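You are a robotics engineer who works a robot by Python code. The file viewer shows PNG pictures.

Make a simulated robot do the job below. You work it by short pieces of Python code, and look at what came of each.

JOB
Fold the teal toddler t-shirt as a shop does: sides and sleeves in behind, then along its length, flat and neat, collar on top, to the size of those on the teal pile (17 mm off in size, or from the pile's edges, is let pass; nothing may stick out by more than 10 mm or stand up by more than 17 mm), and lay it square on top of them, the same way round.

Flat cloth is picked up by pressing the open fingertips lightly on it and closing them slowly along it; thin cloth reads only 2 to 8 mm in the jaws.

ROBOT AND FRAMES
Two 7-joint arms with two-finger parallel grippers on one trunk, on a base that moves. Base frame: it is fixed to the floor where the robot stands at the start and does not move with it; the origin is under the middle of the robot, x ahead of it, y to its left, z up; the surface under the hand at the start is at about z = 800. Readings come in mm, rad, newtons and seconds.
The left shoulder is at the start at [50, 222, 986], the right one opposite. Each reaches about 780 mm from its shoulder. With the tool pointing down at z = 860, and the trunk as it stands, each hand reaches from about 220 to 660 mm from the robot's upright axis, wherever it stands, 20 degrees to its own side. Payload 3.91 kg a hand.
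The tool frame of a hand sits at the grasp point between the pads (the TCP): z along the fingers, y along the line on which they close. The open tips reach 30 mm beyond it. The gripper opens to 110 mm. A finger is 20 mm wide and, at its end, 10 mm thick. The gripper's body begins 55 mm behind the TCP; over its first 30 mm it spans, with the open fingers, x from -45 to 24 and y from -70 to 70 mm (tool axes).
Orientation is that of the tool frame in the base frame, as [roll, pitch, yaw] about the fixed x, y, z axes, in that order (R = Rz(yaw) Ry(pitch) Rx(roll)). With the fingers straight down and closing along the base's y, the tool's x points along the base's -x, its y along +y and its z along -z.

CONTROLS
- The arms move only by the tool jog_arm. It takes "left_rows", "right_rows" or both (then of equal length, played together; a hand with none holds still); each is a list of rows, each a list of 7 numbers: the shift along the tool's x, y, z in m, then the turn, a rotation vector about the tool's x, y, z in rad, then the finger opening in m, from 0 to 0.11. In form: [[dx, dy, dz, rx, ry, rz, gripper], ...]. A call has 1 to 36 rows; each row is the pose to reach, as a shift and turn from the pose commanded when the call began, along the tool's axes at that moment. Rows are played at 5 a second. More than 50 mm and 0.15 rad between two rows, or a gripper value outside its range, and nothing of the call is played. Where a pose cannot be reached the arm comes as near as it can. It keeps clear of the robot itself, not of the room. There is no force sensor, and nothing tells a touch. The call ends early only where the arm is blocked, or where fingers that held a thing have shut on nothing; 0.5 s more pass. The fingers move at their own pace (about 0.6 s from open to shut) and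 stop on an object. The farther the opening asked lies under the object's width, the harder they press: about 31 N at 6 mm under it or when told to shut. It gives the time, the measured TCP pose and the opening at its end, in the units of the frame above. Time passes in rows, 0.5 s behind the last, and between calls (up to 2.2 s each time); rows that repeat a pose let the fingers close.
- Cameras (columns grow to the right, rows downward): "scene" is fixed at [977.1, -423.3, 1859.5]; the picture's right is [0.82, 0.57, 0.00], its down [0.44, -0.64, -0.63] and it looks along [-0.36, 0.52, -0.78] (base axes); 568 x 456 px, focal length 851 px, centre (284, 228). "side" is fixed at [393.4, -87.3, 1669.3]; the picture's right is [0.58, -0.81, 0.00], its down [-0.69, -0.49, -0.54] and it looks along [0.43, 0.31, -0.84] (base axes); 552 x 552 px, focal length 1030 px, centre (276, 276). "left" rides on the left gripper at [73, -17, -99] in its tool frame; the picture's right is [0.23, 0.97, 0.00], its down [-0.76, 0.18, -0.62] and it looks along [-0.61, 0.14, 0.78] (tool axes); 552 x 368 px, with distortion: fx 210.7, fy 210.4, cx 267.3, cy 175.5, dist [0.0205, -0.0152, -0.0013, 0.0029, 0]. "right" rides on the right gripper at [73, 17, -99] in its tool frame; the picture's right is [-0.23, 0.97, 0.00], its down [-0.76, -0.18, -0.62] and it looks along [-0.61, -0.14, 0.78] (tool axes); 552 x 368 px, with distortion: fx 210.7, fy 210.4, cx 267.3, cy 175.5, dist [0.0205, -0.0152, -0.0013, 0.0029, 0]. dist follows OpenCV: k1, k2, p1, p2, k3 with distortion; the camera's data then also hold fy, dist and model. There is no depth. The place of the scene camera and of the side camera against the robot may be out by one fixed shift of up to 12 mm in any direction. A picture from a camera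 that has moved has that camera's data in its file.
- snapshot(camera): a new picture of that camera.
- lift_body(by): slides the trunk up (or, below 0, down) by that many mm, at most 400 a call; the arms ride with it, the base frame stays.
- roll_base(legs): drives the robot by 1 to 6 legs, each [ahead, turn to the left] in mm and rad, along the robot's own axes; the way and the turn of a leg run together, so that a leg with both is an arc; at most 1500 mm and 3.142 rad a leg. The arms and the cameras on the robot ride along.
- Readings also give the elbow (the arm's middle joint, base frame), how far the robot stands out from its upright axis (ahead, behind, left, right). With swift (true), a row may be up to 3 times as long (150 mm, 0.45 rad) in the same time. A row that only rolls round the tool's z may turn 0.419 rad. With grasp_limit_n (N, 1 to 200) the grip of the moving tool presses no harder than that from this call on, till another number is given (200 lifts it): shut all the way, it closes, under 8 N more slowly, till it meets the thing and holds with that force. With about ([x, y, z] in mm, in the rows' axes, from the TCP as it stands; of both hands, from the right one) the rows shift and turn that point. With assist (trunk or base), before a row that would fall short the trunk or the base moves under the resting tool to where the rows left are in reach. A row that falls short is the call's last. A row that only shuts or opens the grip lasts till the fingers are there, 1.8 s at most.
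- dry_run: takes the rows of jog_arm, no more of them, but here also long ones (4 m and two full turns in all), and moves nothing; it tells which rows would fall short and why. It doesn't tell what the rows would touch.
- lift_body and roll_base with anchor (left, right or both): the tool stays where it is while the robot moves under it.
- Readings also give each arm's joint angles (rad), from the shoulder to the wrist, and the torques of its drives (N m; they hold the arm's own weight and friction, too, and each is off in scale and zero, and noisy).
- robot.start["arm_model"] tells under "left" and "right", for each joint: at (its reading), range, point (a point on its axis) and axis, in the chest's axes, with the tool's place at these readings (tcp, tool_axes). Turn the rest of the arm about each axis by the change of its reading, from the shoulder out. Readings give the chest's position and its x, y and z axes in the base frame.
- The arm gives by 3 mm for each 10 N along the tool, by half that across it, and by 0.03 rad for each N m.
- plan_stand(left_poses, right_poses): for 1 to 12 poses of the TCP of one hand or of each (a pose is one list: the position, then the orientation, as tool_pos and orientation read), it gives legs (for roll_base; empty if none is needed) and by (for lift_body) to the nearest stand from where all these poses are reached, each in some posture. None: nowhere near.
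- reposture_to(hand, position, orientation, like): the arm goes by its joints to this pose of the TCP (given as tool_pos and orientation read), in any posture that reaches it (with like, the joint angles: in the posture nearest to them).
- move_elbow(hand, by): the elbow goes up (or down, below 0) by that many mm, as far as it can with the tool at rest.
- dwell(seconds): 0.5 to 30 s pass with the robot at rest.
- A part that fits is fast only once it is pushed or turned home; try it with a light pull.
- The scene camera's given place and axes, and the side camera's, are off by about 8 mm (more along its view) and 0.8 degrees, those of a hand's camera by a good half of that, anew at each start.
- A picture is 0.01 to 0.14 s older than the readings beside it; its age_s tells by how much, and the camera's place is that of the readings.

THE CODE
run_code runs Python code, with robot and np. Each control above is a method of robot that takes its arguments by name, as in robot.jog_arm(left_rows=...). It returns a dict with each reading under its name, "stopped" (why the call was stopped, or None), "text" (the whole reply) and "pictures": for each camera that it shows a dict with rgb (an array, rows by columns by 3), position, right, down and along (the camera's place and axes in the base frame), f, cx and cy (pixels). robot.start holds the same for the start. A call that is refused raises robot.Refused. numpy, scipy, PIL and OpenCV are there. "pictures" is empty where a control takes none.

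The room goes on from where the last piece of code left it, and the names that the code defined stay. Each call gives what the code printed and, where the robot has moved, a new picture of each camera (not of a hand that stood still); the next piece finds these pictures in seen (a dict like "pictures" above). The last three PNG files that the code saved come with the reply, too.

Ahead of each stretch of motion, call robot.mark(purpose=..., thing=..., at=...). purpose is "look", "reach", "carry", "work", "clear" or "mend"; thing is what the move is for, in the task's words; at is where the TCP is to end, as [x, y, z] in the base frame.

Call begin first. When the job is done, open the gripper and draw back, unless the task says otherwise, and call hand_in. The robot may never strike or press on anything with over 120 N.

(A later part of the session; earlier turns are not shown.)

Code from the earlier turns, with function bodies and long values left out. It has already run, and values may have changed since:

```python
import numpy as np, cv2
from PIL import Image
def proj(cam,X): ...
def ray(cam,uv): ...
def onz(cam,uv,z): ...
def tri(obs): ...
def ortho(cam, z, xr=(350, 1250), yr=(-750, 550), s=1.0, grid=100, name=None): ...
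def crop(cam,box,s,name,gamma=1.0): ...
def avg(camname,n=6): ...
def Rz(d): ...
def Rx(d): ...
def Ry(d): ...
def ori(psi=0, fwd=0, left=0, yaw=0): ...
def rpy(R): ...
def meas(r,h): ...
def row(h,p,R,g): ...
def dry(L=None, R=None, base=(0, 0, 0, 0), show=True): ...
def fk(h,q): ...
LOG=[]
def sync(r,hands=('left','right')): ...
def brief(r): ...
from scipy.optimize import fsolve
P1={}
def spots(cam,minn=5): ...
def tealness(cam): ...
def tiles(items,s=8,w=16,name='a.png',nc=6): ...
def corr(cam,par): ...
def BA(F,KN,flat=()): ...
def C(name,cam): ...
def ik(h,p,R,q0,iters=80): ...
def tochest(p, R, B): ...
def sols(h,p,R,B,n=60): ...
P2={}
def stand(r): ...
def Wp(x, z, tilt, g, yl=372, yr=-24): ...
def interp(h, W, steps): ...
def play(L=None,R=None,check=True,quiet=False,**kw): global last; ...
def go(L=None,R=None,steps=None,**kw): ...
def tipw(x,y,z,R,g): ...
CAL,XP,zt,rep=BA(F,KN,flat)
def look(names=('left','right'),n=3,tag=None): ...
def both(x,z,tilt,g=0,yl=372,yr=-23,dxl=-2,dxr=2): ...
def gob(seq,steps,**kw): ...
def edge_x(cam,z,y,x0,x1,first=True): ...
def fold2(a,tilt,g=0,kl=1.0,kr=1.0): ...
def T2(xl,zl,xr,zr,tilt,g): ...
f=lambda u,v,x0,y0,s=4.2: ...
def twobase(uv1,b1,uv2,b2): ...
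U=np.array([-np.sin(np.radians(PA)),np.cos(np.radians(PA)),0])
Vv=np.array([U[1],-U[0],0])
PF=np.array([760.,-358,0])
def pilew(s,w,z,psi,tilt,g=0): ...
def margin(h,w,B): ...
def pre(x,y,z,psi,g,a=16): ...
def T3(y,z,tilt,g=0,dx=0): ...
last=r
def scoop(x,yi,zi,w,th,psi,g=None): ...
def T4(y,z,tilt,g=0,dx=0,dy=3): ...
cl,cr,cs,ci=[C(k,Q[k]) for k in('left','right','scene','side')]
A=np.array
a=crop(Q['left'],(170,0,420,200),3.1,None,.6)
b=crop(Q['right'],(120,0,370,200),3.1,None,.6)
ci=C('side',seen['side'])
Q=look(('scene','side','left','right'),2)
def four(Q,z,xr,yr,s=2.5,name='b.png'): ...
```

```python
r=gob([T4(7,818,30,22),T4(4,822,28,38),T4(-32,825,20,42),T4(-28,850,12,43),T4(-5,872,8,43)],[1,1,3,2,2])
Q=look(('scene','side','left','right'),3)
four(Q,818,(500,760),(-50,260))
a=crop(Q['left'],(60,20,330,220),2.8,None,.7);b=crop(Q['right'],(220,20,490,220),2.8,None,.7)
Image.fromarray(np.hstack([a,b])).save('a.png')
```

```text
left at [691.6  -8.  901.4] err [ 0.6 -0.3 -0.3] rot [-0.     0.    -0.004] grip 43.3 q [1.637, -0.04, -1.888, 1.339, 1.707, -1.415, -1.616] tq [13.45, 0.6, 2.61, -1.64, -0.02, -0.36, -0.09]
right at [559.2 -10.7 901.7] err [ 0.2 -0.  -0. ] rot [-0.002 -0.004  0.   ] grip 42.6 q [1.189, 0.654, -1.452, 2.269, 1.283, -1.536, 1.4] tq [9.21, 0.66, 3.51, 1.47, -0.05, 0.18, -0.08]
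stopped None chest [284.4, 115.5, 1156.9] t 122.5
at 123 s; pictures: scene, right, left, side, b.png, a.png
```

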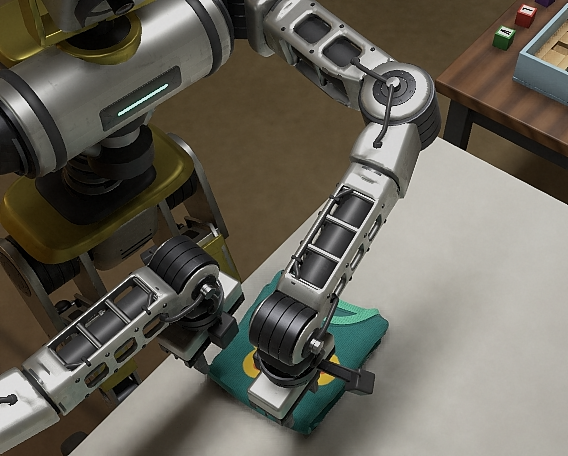

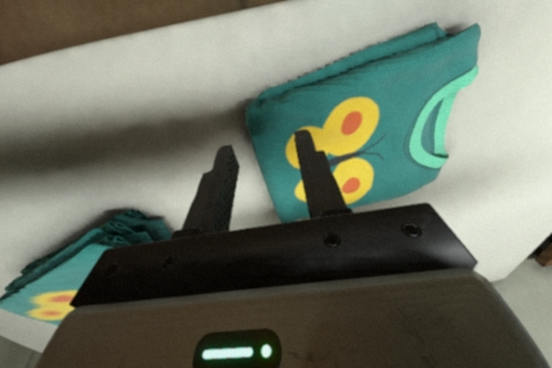

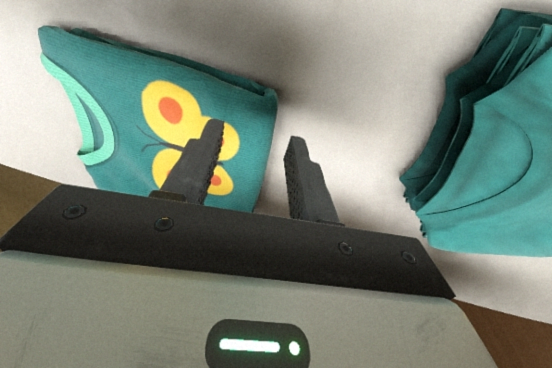

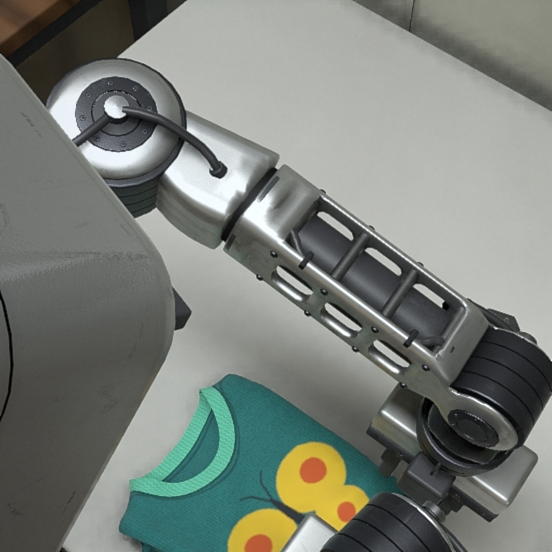

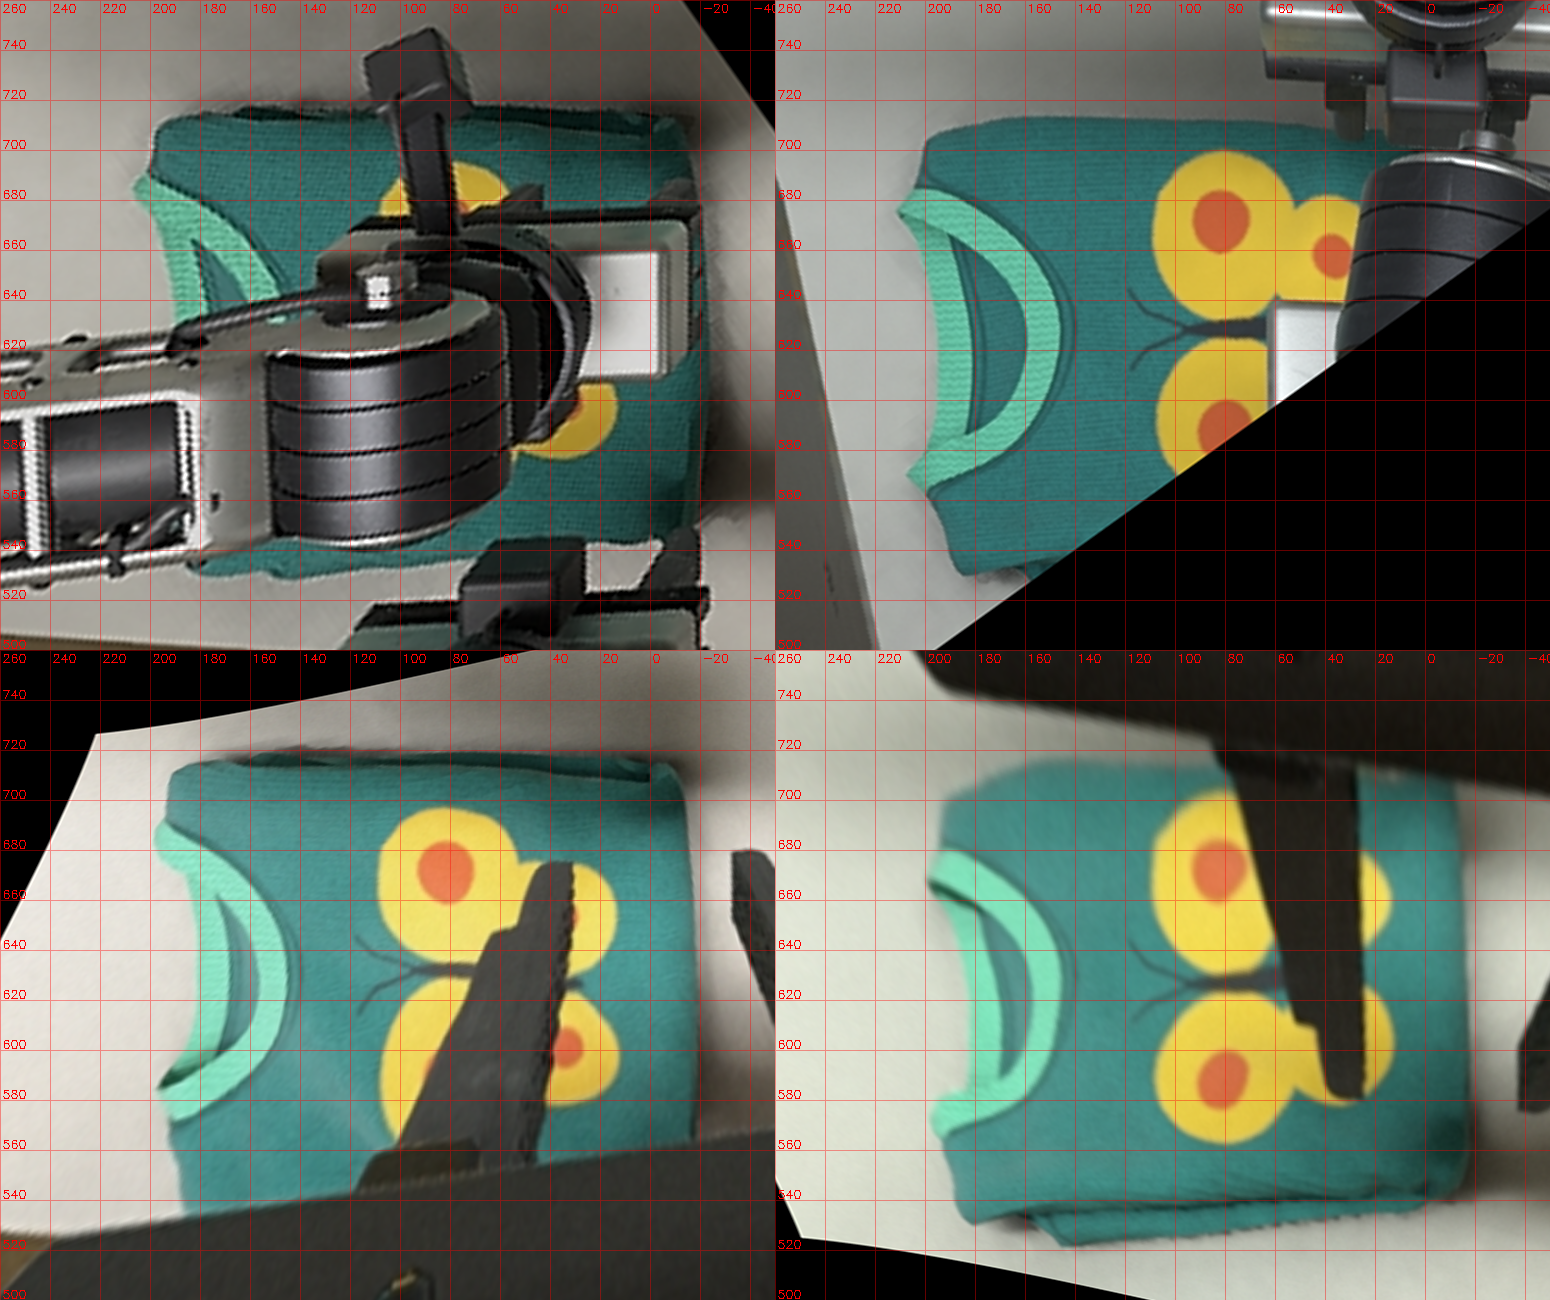

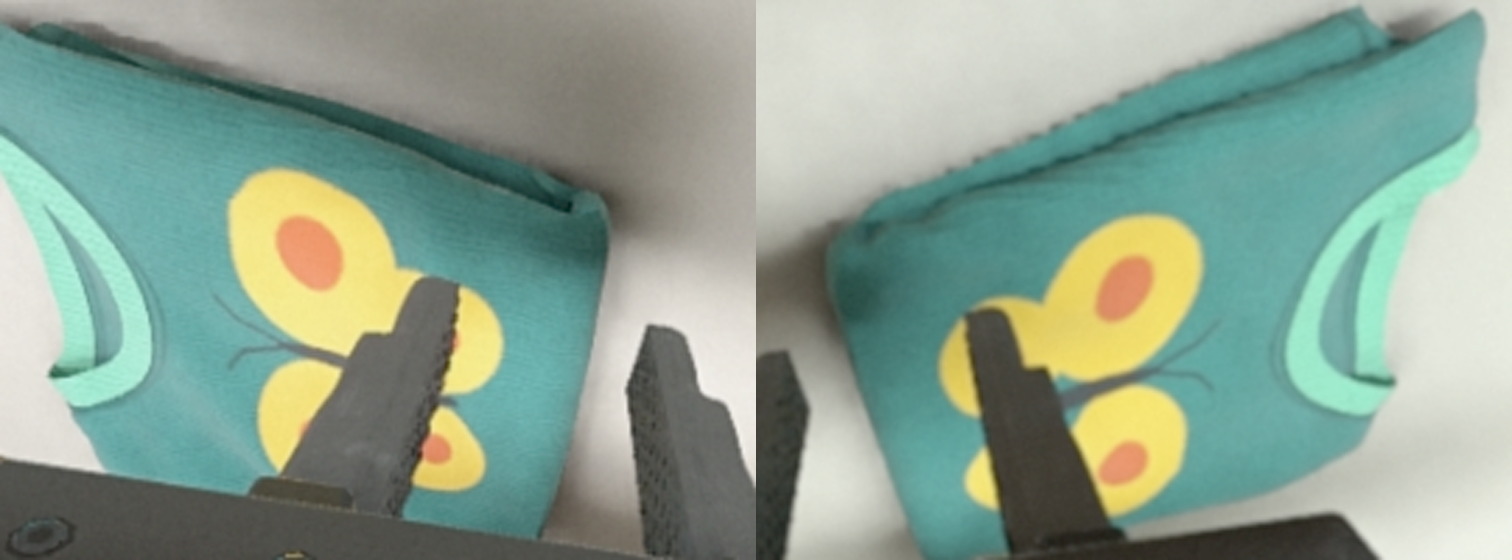

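```python
cl,cr,cs,ci=[C(k,Q[k]) for k in('left','right','scene','side')]
LOG.append(('pile2','left',Q['left']))
def t(n,*o):
    X,e=tri([(c,A(uv,float)) for c,uv in o]);print(n,X.round(1),[x.tolist() for x in e]);return X
t('tipF',(ci,(200.5,390)),(cl,(41,58)),(cr,(448,157)))
t('tipN',(ci,(130,480)),(cr,(478,69)),(cl,(78,153)))
t('shN',(ci,(121,528)),(cr,(478.5,24)))
t('shF',(ci,(229,374.5)),(cl,(40,27)),(cs,(387,320)))
t('hemN',(cr,(435.5,23)),(ci,(140,549)))
sl,sr,si=spots(Q['left']),spots(Q['right']),spots(Q['side']);print(sl,sr,si)
t('spBF',(cl,(170.5,110)),(ci,(312.5,470)));t('spBN',(cr,(352,123)),(ci,(258,546)))
a=crop(Q['left'],(390,0,552,270),4,None,.6);b=crop(LOG[-2][2],(330,0,552,270),4,None,.6)
Image.fromarray(np.hstack([a,b])).save('a.png')
print(LOG[-2][0])
```

```text
tipF [680.8 214.5 803.9] [[0.7, -0.1], [-0.7, -0.1], [-0.0, -0.5]]
tipN [574.1 210.8 805.2] [[0.9, -0.4], [-0.3, -1.0], [-0.8, 0.0]]
shN [532.6 185.8 816.1] [[-0.5, 0.6], [-0.3, 0.9]]
shF [706.9 202.4 807.7] [[-0.9, 0.1], [-1.6, 2.7], [1.0, 2.2]]
hemN [530.7 168.1 791.5] [[-0.6, 3.1], [-1.8, 2.1]]
[(np.float64(170.29), np.float64(109.47), 439)] [(np.float64(351.08), np.float64(122.53), 328), (np.float64(350.93), np.float64(185.28), 183), (np.float64(62.62), np.float64(298.37), 52)] [(np.float64(312.53), np.float64(470.06), 537), (np.float64(345.94), np.float64(511.21), 281), (np.float64(258.41), np.float64(543.85), 396)]
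spBF [671.6  81.7 817.9] [[-0.2, -0.1], [0.1, 0.1]]
spBN [588.1  80.9 819.3] [[-0.5, 0.5], [-0.7, 0.0]]
pileclose
at 123 s; pictures: a.png
```

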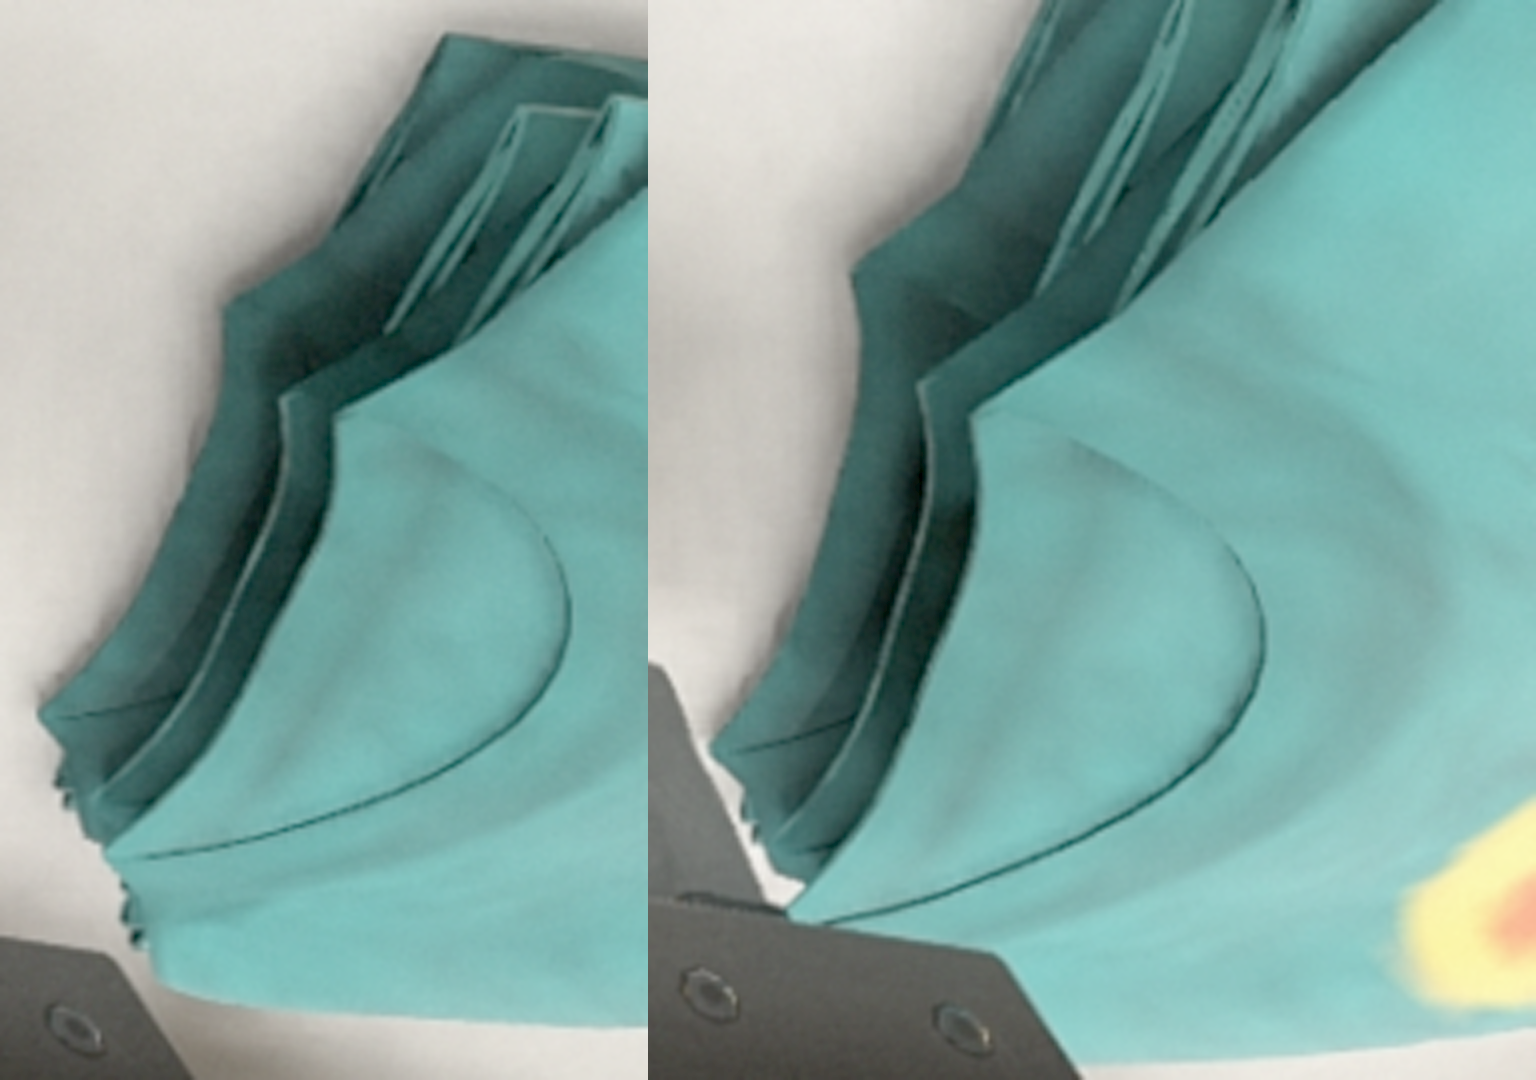

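```python
path=[(280,1030,44),(235,1027,42),(190,1020,38),(150,1000,35),(105,955,30),(62,905,27),(25,868,26),(21,876,24),(-14,879,14),(-10,920,5)]
best=[]
for bx in range(280,361,10):
    for by in range(-340,-140,10):
        for hd in range(-40,11,5):
            Bq=(bx,by,hd,1156); kn=np.array([bx,by])+(Rz(hd)@[235,-195,0])[:2]; hip=np.array([bx,by])+(Rz(hd)@[30,195,0])[:2]
            if kn[1]<-520 or hip[0]>481+0.062*hip[1]-35: continue
            m=min(min(margin('left',pilew(s,65,z,0,t),Bq),margin('right',pilew(s,-65,z,0,t),Bq)) for s,z,t in path)
            best.append((round(m),Bq))
best.sort(reverse=True); print(best[:30])
for Bq in((330,-230,-25),(330,-260,-15),(320,-220,-30)):
    h0=stand(last); 
    def tr(w):
        p,R=tochest(w[0],w[1],Bq+(1156,)); return (Rz(h0[2])@p+[h0[0],h0[1],h0[3]],Rz(h0[2])@R,0)
    L=[tipw(691,20,1040,ori(-180,left=20),0)]+[tr(pilew(s,65,z,-180,t)) for s,z,t in path]
    R=[tipw(561,20,1040,ori(0,left=20),0)]+[tr(pilew(s,-65,z,0,t)) for s,z,t in path]
    print(Bq,L[1][0].round(),R[1][0].round());dry(L,R)
```

```text
[(56, (360, -270, -15, 1156)), (50, (360, -260, -15, 1156)), (49, (350, -270, -15, 1156)), (48, (340, -250, -20, 1156)), (46, (330, -230, -25, 1156)), (44, (360, -280, -10, 1156)), (43, (360, -250, -15, 1156)), (43, (350, -260, -15, 1156)), (43, (330, -240, -25, 1156)), (42, (340, -270, -15, 1156)), (41, (340, -240, -20, 1156)), (40, (330, -220, -25, 1156)), (40, (330, -250, -20, 1156)), (39, (320, -230, -25, 1156)), (39, (320, -240, -25, 1156)), (38, (360, -270, -10, 1156)), (38, (360, -300, -5, 1156)), (37, (350, -280, -10, 1156)), (36, (360, -240, -15, 1156)), (36, (350, -250, -15, 1156)), (35, (340, -260, -15, 1156)), (34, (340, -230, -20, 1156)), (34, (330, -240, -20, 1156)), (34, (330, -270, -15, 1156)), (34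, (310, -240, -25, 1156)), (33, (330, -210, -25, 1156)), (33, (320, -250, -20, 1156)), (32, (360, -290, -5, 1156)), (32, (360, -320, 0, 1156)), (32, (320, -220, -25, 1156))]
(330, -230, -25) [ 659.  356. 1052.] [ 547.  291. 1052.]
every row is in reach
(330, -260, -15) [ 693.  318. 1052.] [ 571.  273. 1052.]
every row is in reach
(320, -220, -30) [ 650.  382. 1052.] [ 543.  307. 1052.]
every row is in reach
at 123 s; pictures: scene, side
```

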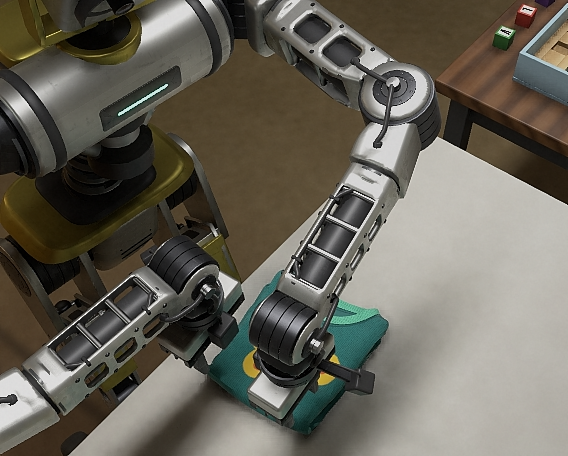

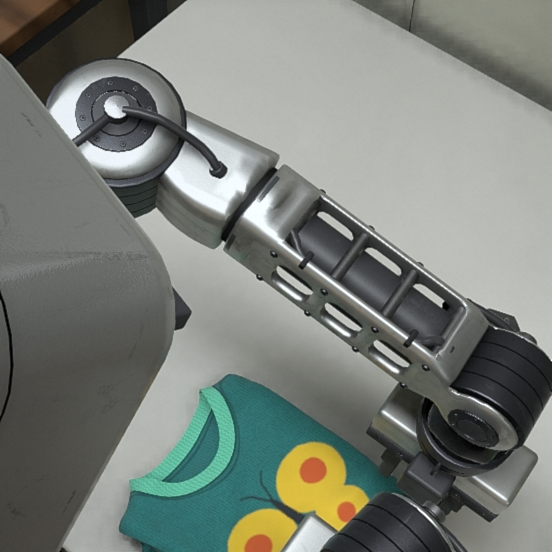

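```python
def simlegs(s,legs):
    x,y,h=s; tr=[]
    for d,t in legs:
        for i in range(40):
            x+=d/40*np.cos(h+t/80);y+=d/40*np.sin(h+t/80);h+=t/40;tr.append((x,y,h))
    return np.array(tr)
b=stand(last); s0=(b[0],b[1],np.radians(b[2])); hm=np.radians(-72); he=np.radians(8)
mk=lambda v:[[v[0],np.radians(-20)],[30,hm-s0[2]-np.radians(-20)],[v[1],0],[140*(he-hm),he-hm]]
v=fsolve(lambda v:simlegs(s0,mk(v))[-1,:2]-[330,-235],[-200,300]); legs=mk(v); print(np.round(legs,3))
tr=simlegs(s0,legs)
print('hip clearance',min(481+0.062*(y+30*np.sin(h)+195*np.cos(h))-(x+30*np.cos(h)-195*np.sin(h)) for x,y,h in tr))
print('knee to table leg',min(np.hypot(x+235*np.cos(h)+195*np.sin(h)-500,y+235*np.sin(h)-195*np.cos(h)+575) for x,y,h in tr))
print(tr[39::40].round(2))
robot.mark(purpose='reach',thing='folded teal t-shirt, folded end, from a stand at the pile',at=[750,-225,970])
r=gob([T4(-5,940,5,43)],[3],quiet=True)
r=robot.roll_base(legs=[list(map(float,l)) for l in legs]); brief(r); last=r; sync(r); print(stand(r))
```

```text
[[-245.245   -0.349]
 [  30.      -0.725]
 [ 333.905    0.   ]
 [ 195.477    1.396]]
hip clearance 101.75566378649717
knee to table leg 105.66573773602373
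[[ 5.5800e+01  2.0083e+02 -5.3000e-01]
 [ 7.4180e+01  1.7794e+02 -1.2600e+00]
 [ 1.7736e+02 -1.3962e+02 -1.2600e+00]
 [ 3.3000e+02 -2.3500e+02  1.4000e-01]]
{'stopped': None, 'clock': 132.8, 'left_tool_pos': [749.0, -228.5, 969.2], 'left_orientation': [-3.056, -0.002, 0.321], 'left_grip_width': 43.3, 'left_joint angles': [1.751, 0.028, -1.791, 1.419, 1.78, -1.475, -1.609], 'left_joint torques': [13.78, 0.71, 2.87, -1.69, -0.07, -0.21, 0.02], 'left_elbow': [635.0, 15.0, 1206.0], 'right_tool_pos': [623.9, -273.9, 969.7], 'right_orientation': [3.056, 0.002, -2.817], 'right_grip_width': 42.6, 'right_joint angles': [1.337, 0.592, -1.335, 2.288, 1.497, -1.689, 1.485], 'right_joint torques': [9.62, -0.06, 4.11, 0.33, -0.03, 0.09, -0.03], 'right_elbow': [676.0, -568.0, 1102.0], 'trunk travel left (down, up)': [-399.0, 83.0], 'robot x, y, heading': [325.7, -240.7, 0.138], 'stands out': [520.0, 290.0, 290.0, 440.0], 'chest position': [324.3, -242.9, 1157.2]}
(324.3, -242.9, np.float64(8.128481860915665), 1157.2)
at 133 s; pictures: scene, right, left, side
```

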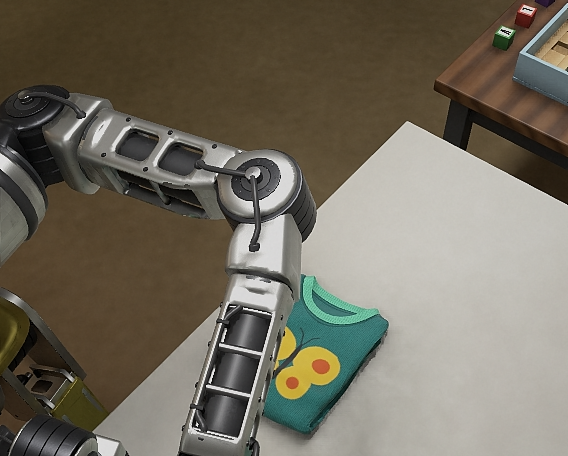

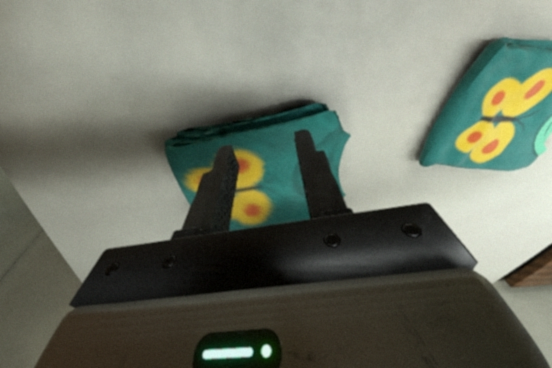

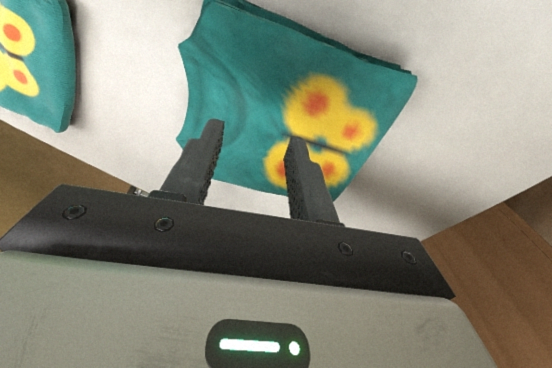

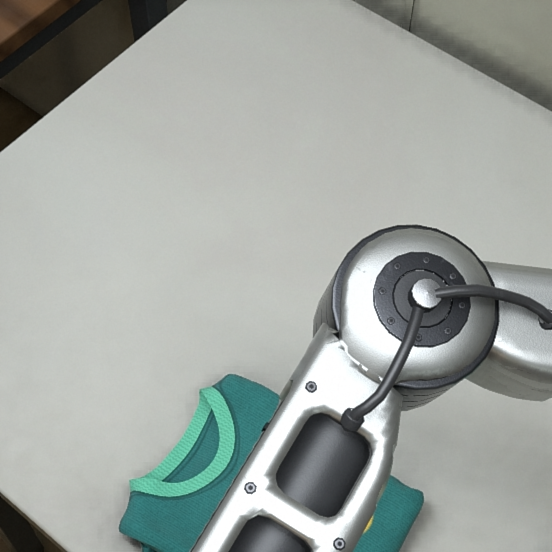

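```python
def orthoP(cam,z,sr=(-40,270),wr=(-125,125),k=2.5,grid=20):
    ws=np.arange(wr[1],wr[0],-1/k); ss=np.arange(sr[1],sr[0],-1/k); Sx,Wx=np.meshgrid(ss,ws)
    W=PF+Sx[...,None]*U+Wx[...,None]*Vv+[0,0,z]; uv=proj(cam,W).astype(np.float32)
    im=np.ascontiguousarray((255*(cv2.remap(cam['rgb'],uv[...,0],uv[...,1],cv2.INTER_CUBIC)/255.)**0.75).astype(np.uint8)); ov=im.copy()
    for w in range(int(np.ceil(wr[0]/grid))*grid,wr[1]+1,grid):
        r_=int(round((wr[1]-w)*k)); cv2.line(ov,(0,r_),(im.shape[1],r_),(255,0,0),1)
        for q in(im,ov): cv2.putText(q,str(w),(2,r_-2),0,0.4,(255,0,0),1)
    for s in range(int(np.ceil(sr[0]/grid))*grid,sr[1]+1,grid):
        c=int(round((sr[1]-s)*k)); cv2.line(ov,(c,0),(c,im.shape[0]),(255,0,0),1)
        for q in(im,ov): cv2.putText(q,str(s),(c+2,12),0,0.4,(255,0,0),1)
    return cv2.addWeighted(im,0.65,ov,0.35,0)
def sw(X): d=np.asarray(X)-PF; return np.round([d@U,d@Vv,d[2]],1)
QP=look(('left','right'),6,'pile3')
cl,cr=C('left',QP['left']),C('right',QP['right'])
ims=[orthoP(c,848) for c in(cl,cr,C('right',P1['right']),C('right',P2['right']))]
Image.fromarray(np.vstack([np.hstack(ims[:2]),np.hstack(ims[2:])])).save('a.png')
a=crop(QP['left'],(160,0,430,210),3,None,.6);b=crop(QP['right'],(140,70,380,280),3,None,.6)
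Image.fromarray(np.hstack([a,b])).save('b.png')
print({n:sw(XP[n]).tolist() for n in XP if n[0]=='p' and n[1]!='i'}); print(sw(cl['position']),sw(cr['position']))
print(spots(QP['left']),spots(QP['right']))
for n in('pBN','pBF','pSF','pcolN','pcolF'): print(n,proj(cl,XP[n]).round(1),proj(cr,XP[n]).round(1))
```

```text
{'pBN': [83.3, -45.2, 855.7], 'pBF': [81.5, 37.8, 853.3], 'pSF': [34.8, 21.6, 852.9], 'pcolN': [221.3, -51.6, 845.4], 'pcolF': [216.6, 51.0, 843.6], 'pbotN': [219.6, -44.4, 799.6], 'pbotF': [217.5, 55.3, 805.1]}
[ 131.1   96.7 1066.7] [ 123.6 -185.2 1068.3]
[(np.float64(11.77), np.float64(32.38), 182), (np.float64(20.02), np.float64(76.41), 80), (np.float64(315.7), np.float64(103.03), 454), (np.float64(350.07), np.float64(131.21), 150), (np.float64(327.99), np.float64(169.22), 125)] [(np.float64(534.5), np.float64(89.04), 113), (np.float64(497.77), np.float64(97.57), 97), (np.float64(474.04), np.float64(136.65), 100), (np.float64(489.93), np.float64(146.75), 101), (np.float64(252.1), np.float64(210.08), 131)]
pBN [285.  168.1] [238.8 164.6]
pBF [314.6 102.8] [252.  209.5]
pSF [349.3 130.6] [217.4 207.6]
pcolN [174.8 136.3] [349.9 133.7]
pcolF [182.4  40.3] [341.5 194.6]
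at 133 s; pictures: a.png, b.png
```

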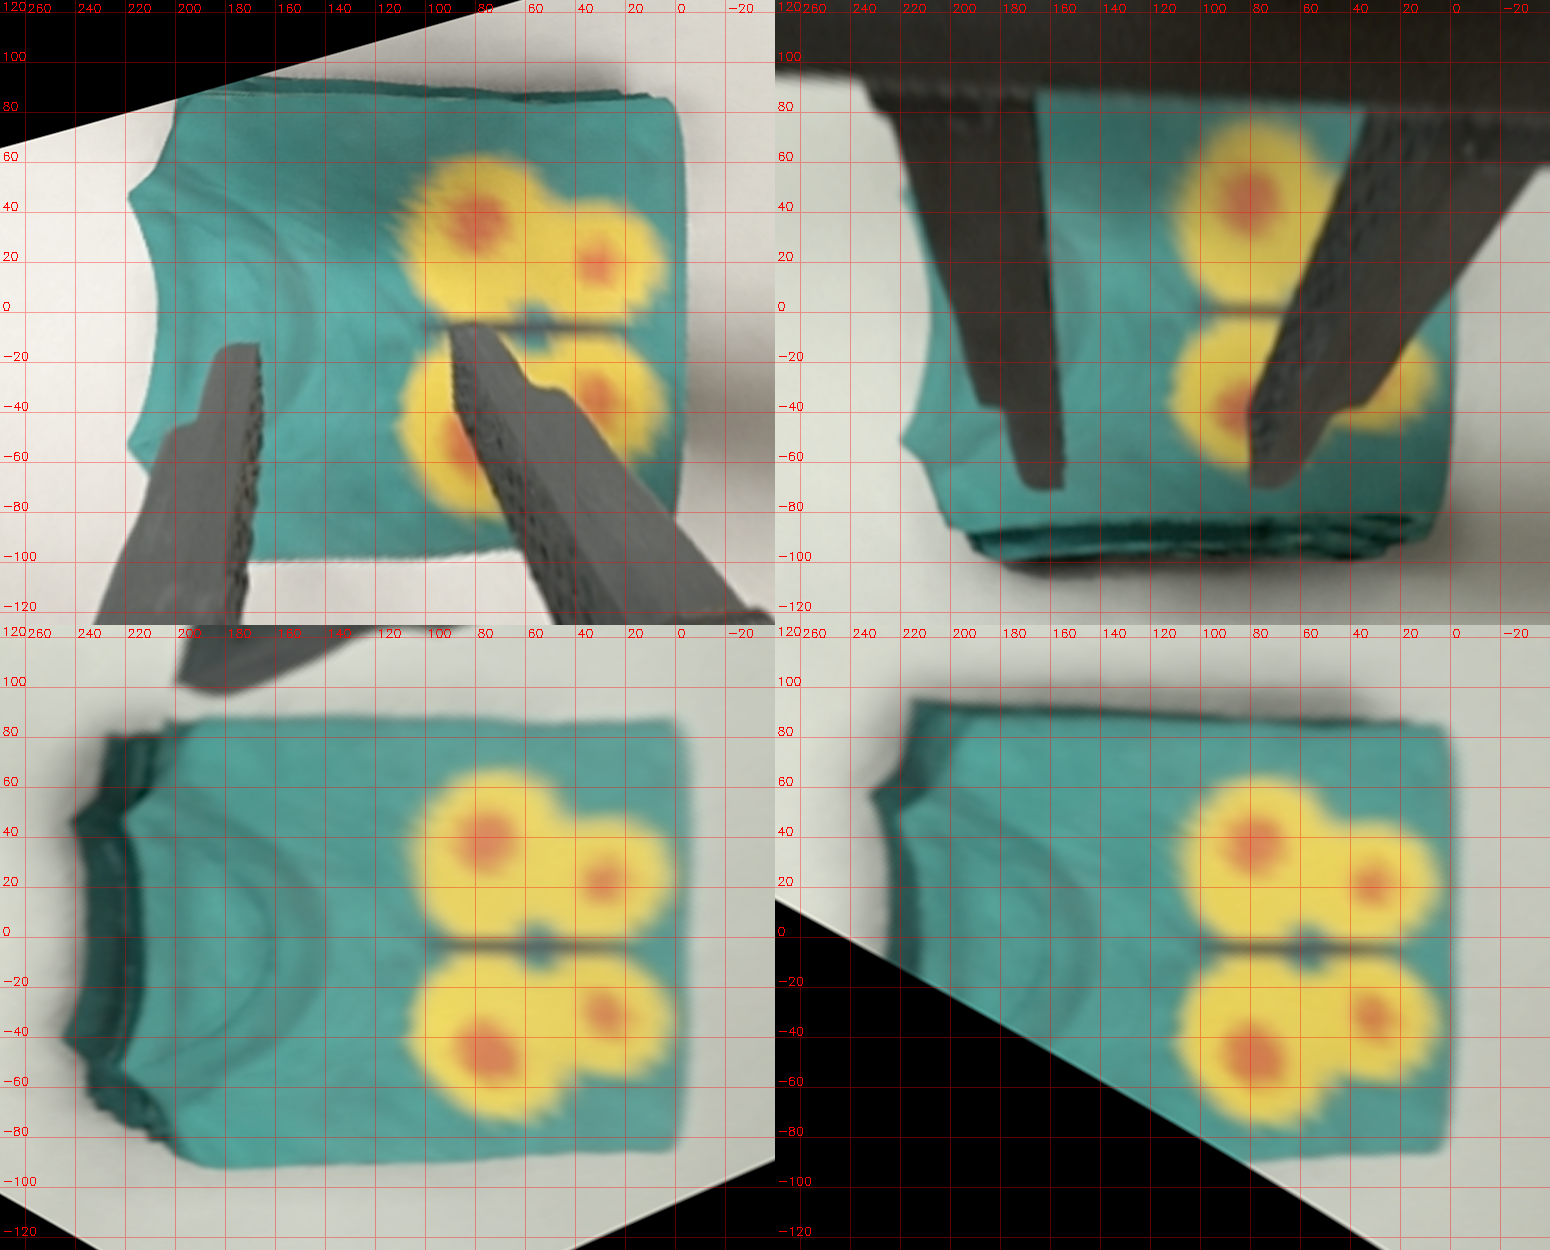

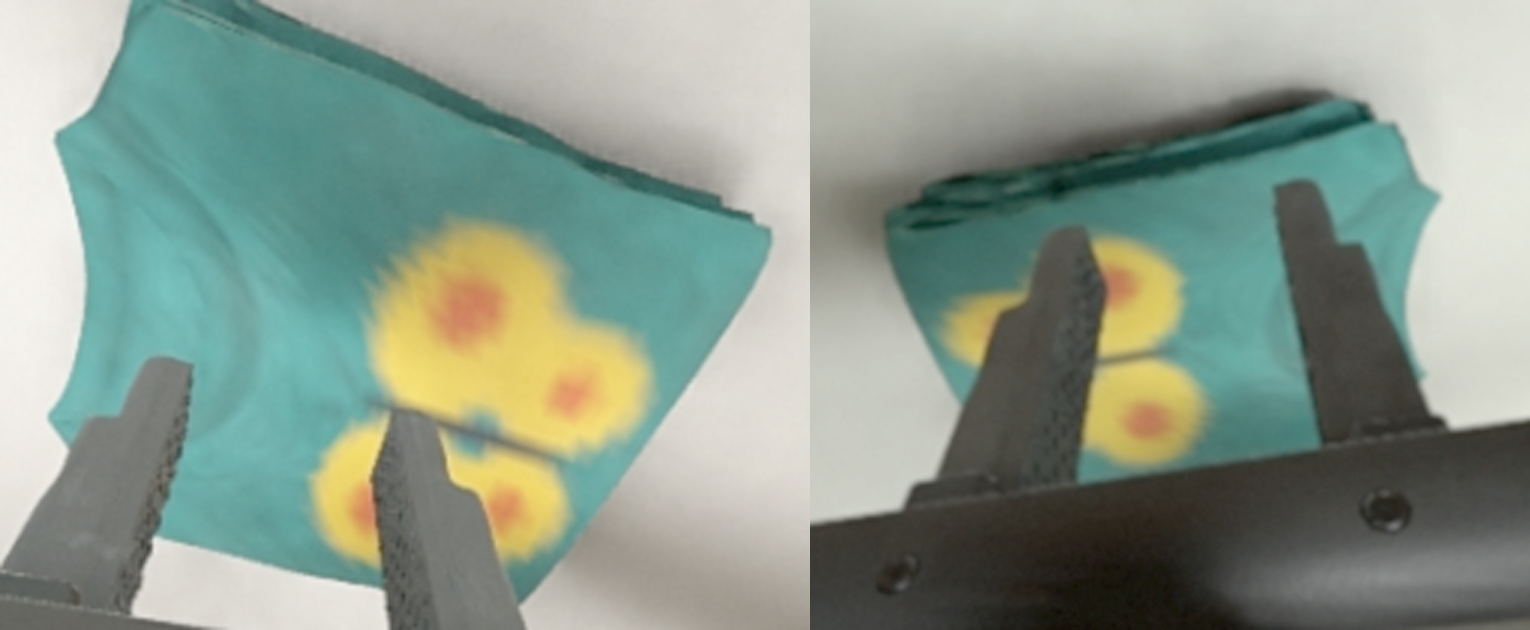

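```python
def scoop2(x,yi,zi,w,th,psi,g=None):
    t=np.radians(th); return tipw(x,yi-w/2*np.cos(t),zi-w/2*np.sin(t),ori(psi,left=th,yaw=1.8),w if g is None else g)
robot.mark(purpose='reach',thing='folded teal t-shirt, folded end',at=[691,-6,865])
L=[tipw(712,-95,925,ori(-180,left=7,yaw=9),43),tipw(693,-8,880,ori(-180,left=8,yaw=2.5),43),scoop2(691,19,840,43,8,-180)]
R=[tipw(584,-116,925,ori(0,left=7,yaw=9),43),tipw(563,-13,880,ori(0,left=8,yaw=2.5),43),scoop2(561,15,840,43,8,0)]
r=go(L,R,[5,4,2])
Q=look(('left','right','scene','side'),2)
four(Q,815,(500,760),(-50,260))
```

```text
left at [691.1  -6.4 867.6] err [-0.   0.1  0.9] rot [-0.003 -0.     0.004] grip 43.3 q [1.655, 0.703, -2.023, 1.943, 1.424, -1.302, -1.99] tq [12.24, -0.19, 2.81, 0.28, -0.02, -0.27, -0.01]
right at [561.1  -9.9 867.1] err [-0.   0.6  0.4] rot [-0.002 -0.002  0.003] grip 42.6 q [1.201, -0.304, -1.627, 1.482, 1.169, -1.466, 1.901] tq [9.92, -3.25, 4.67, 1.95, -0.09, 0.12, 0.01]
stopped None chest [324.7, -242.8, 1156.2] t 136.2
at 136 s; pictures: scene, right, left, side, b.png
```

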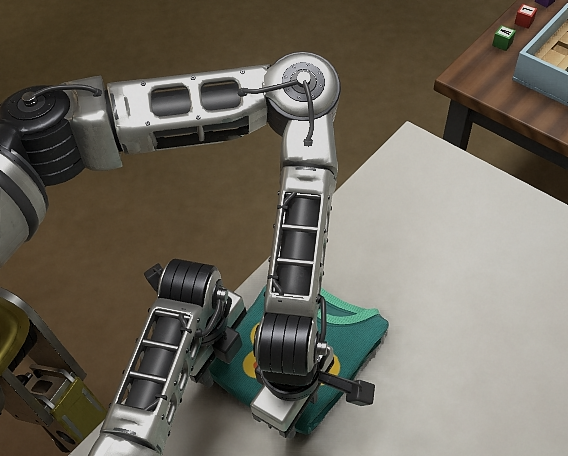

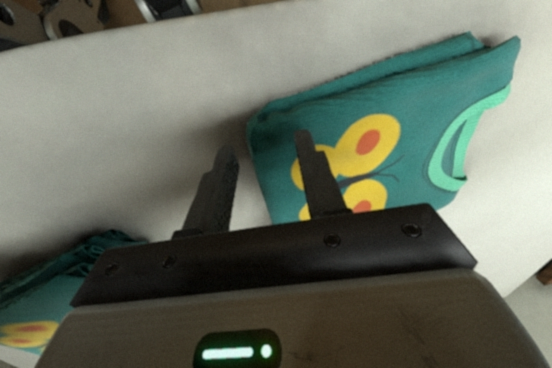

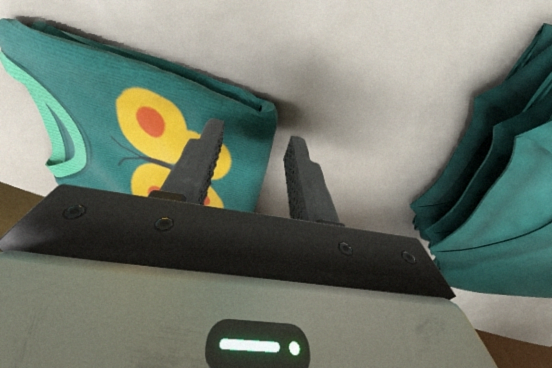

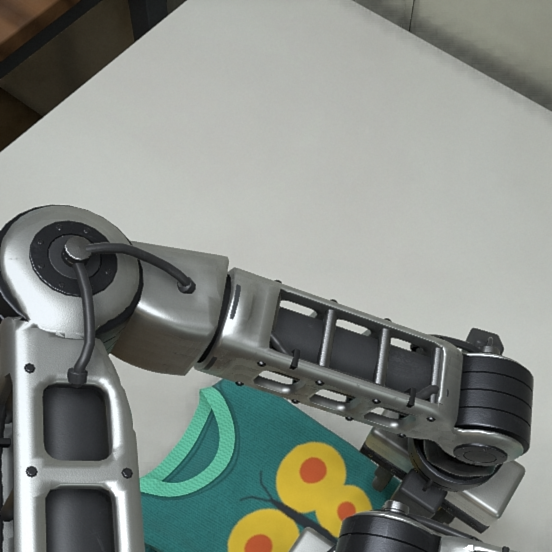

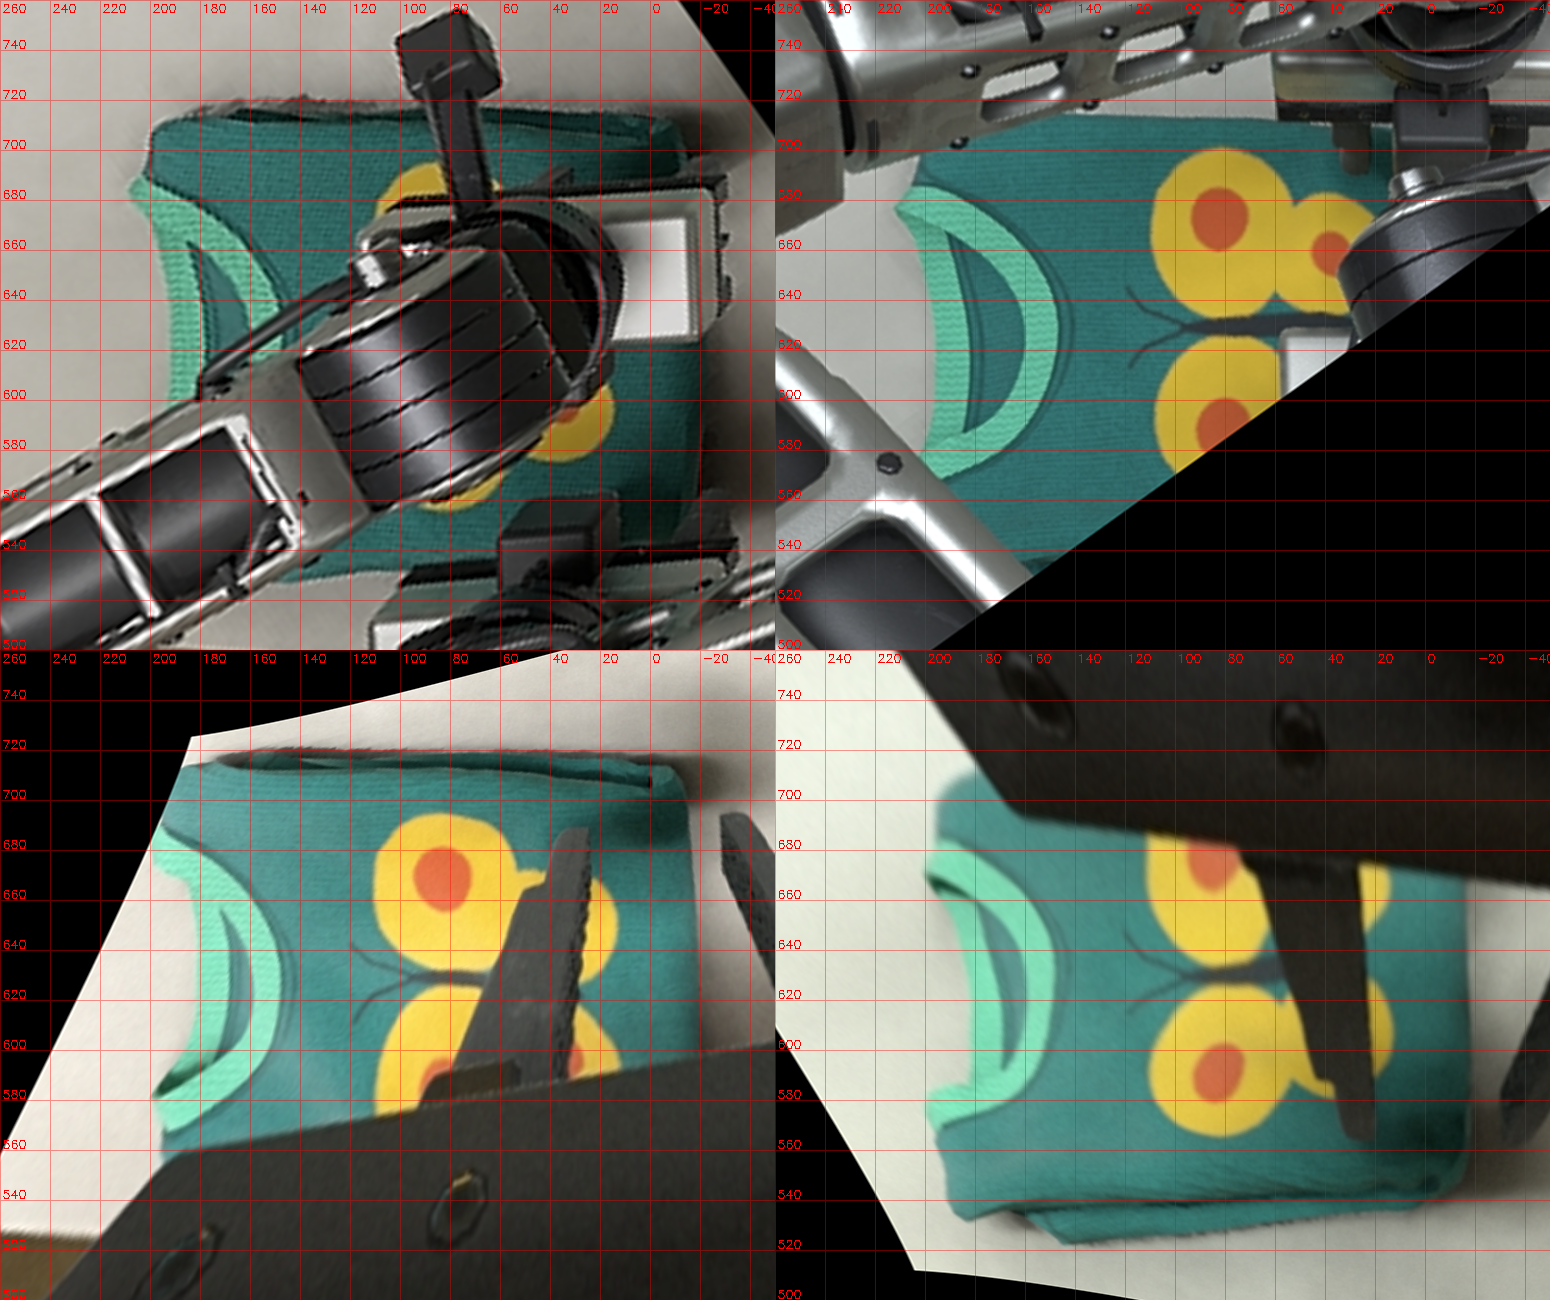

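```python
robot.mark(purpose='work',thing='folded teal t-shirt: pinch the folded end',at=[691,3,833])
L=interp('left',[scoop2(691,17.5,814,43,8,-180),scoop2(691,17.5,806,43,8,-180)],[2,2])
R=interp('right',[scoop2(561,14.5,814,43,8,0),scoop2(561,14.5,806,43,8,0)],[2,2])
L.append(L[-1]);R.append(R[-1])
for w,th,g in((37,8.5,37),(32,9.5,32),(27,11,27),(22,12.5,22),(17,14.5,17),(13,16,12),(12,17,6),(12,17,0),(12,17,0)):
    L.append(scoop2(691,18.5,805.3,w,th,-180,g));R.append(scoop2(561,15.5,805.3,w,th,0,g))
r=play(L,R)
Q=look(('left','right','scene','side'),2)
a=crop(Q['left'],(190,80,330,190),5.4,None,.6);b=crop(Q['right'],(190,80,330,190),5.4,None,.6)
Image.fromarray(np.hstack([a,b])).save('a.png')
```

```text
left at [690.7   2.  835.3] err [-0.6 -2.   3.1] rot [-0.002  0.003 -0.   ] grip 7.2 q [1.616, 0.588, -2.115, 1.871, 1.339, -1.342, -1.908] tq [10.59, -0.14, 1.41, -0.61, -0.37, 0.02, 0.0]
right at [5.614e+02 7.000e-01 8.351e+02] err [ 0.1 -0.3  2.9] rot [-0.    -0.002  0.   ] grip 8.4 q [1.119, -0.239, -1.681, 1.513, 1.035, -1.269, 1.906] tq [8.01, -3.66, 2.66, 1.47, 0.0, 0.23, 0.01]
stopped None chest [324.0, -243.4, 1157.1] t 139.5
at 140 s; pictures: scene, right, left, side, a.png
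```

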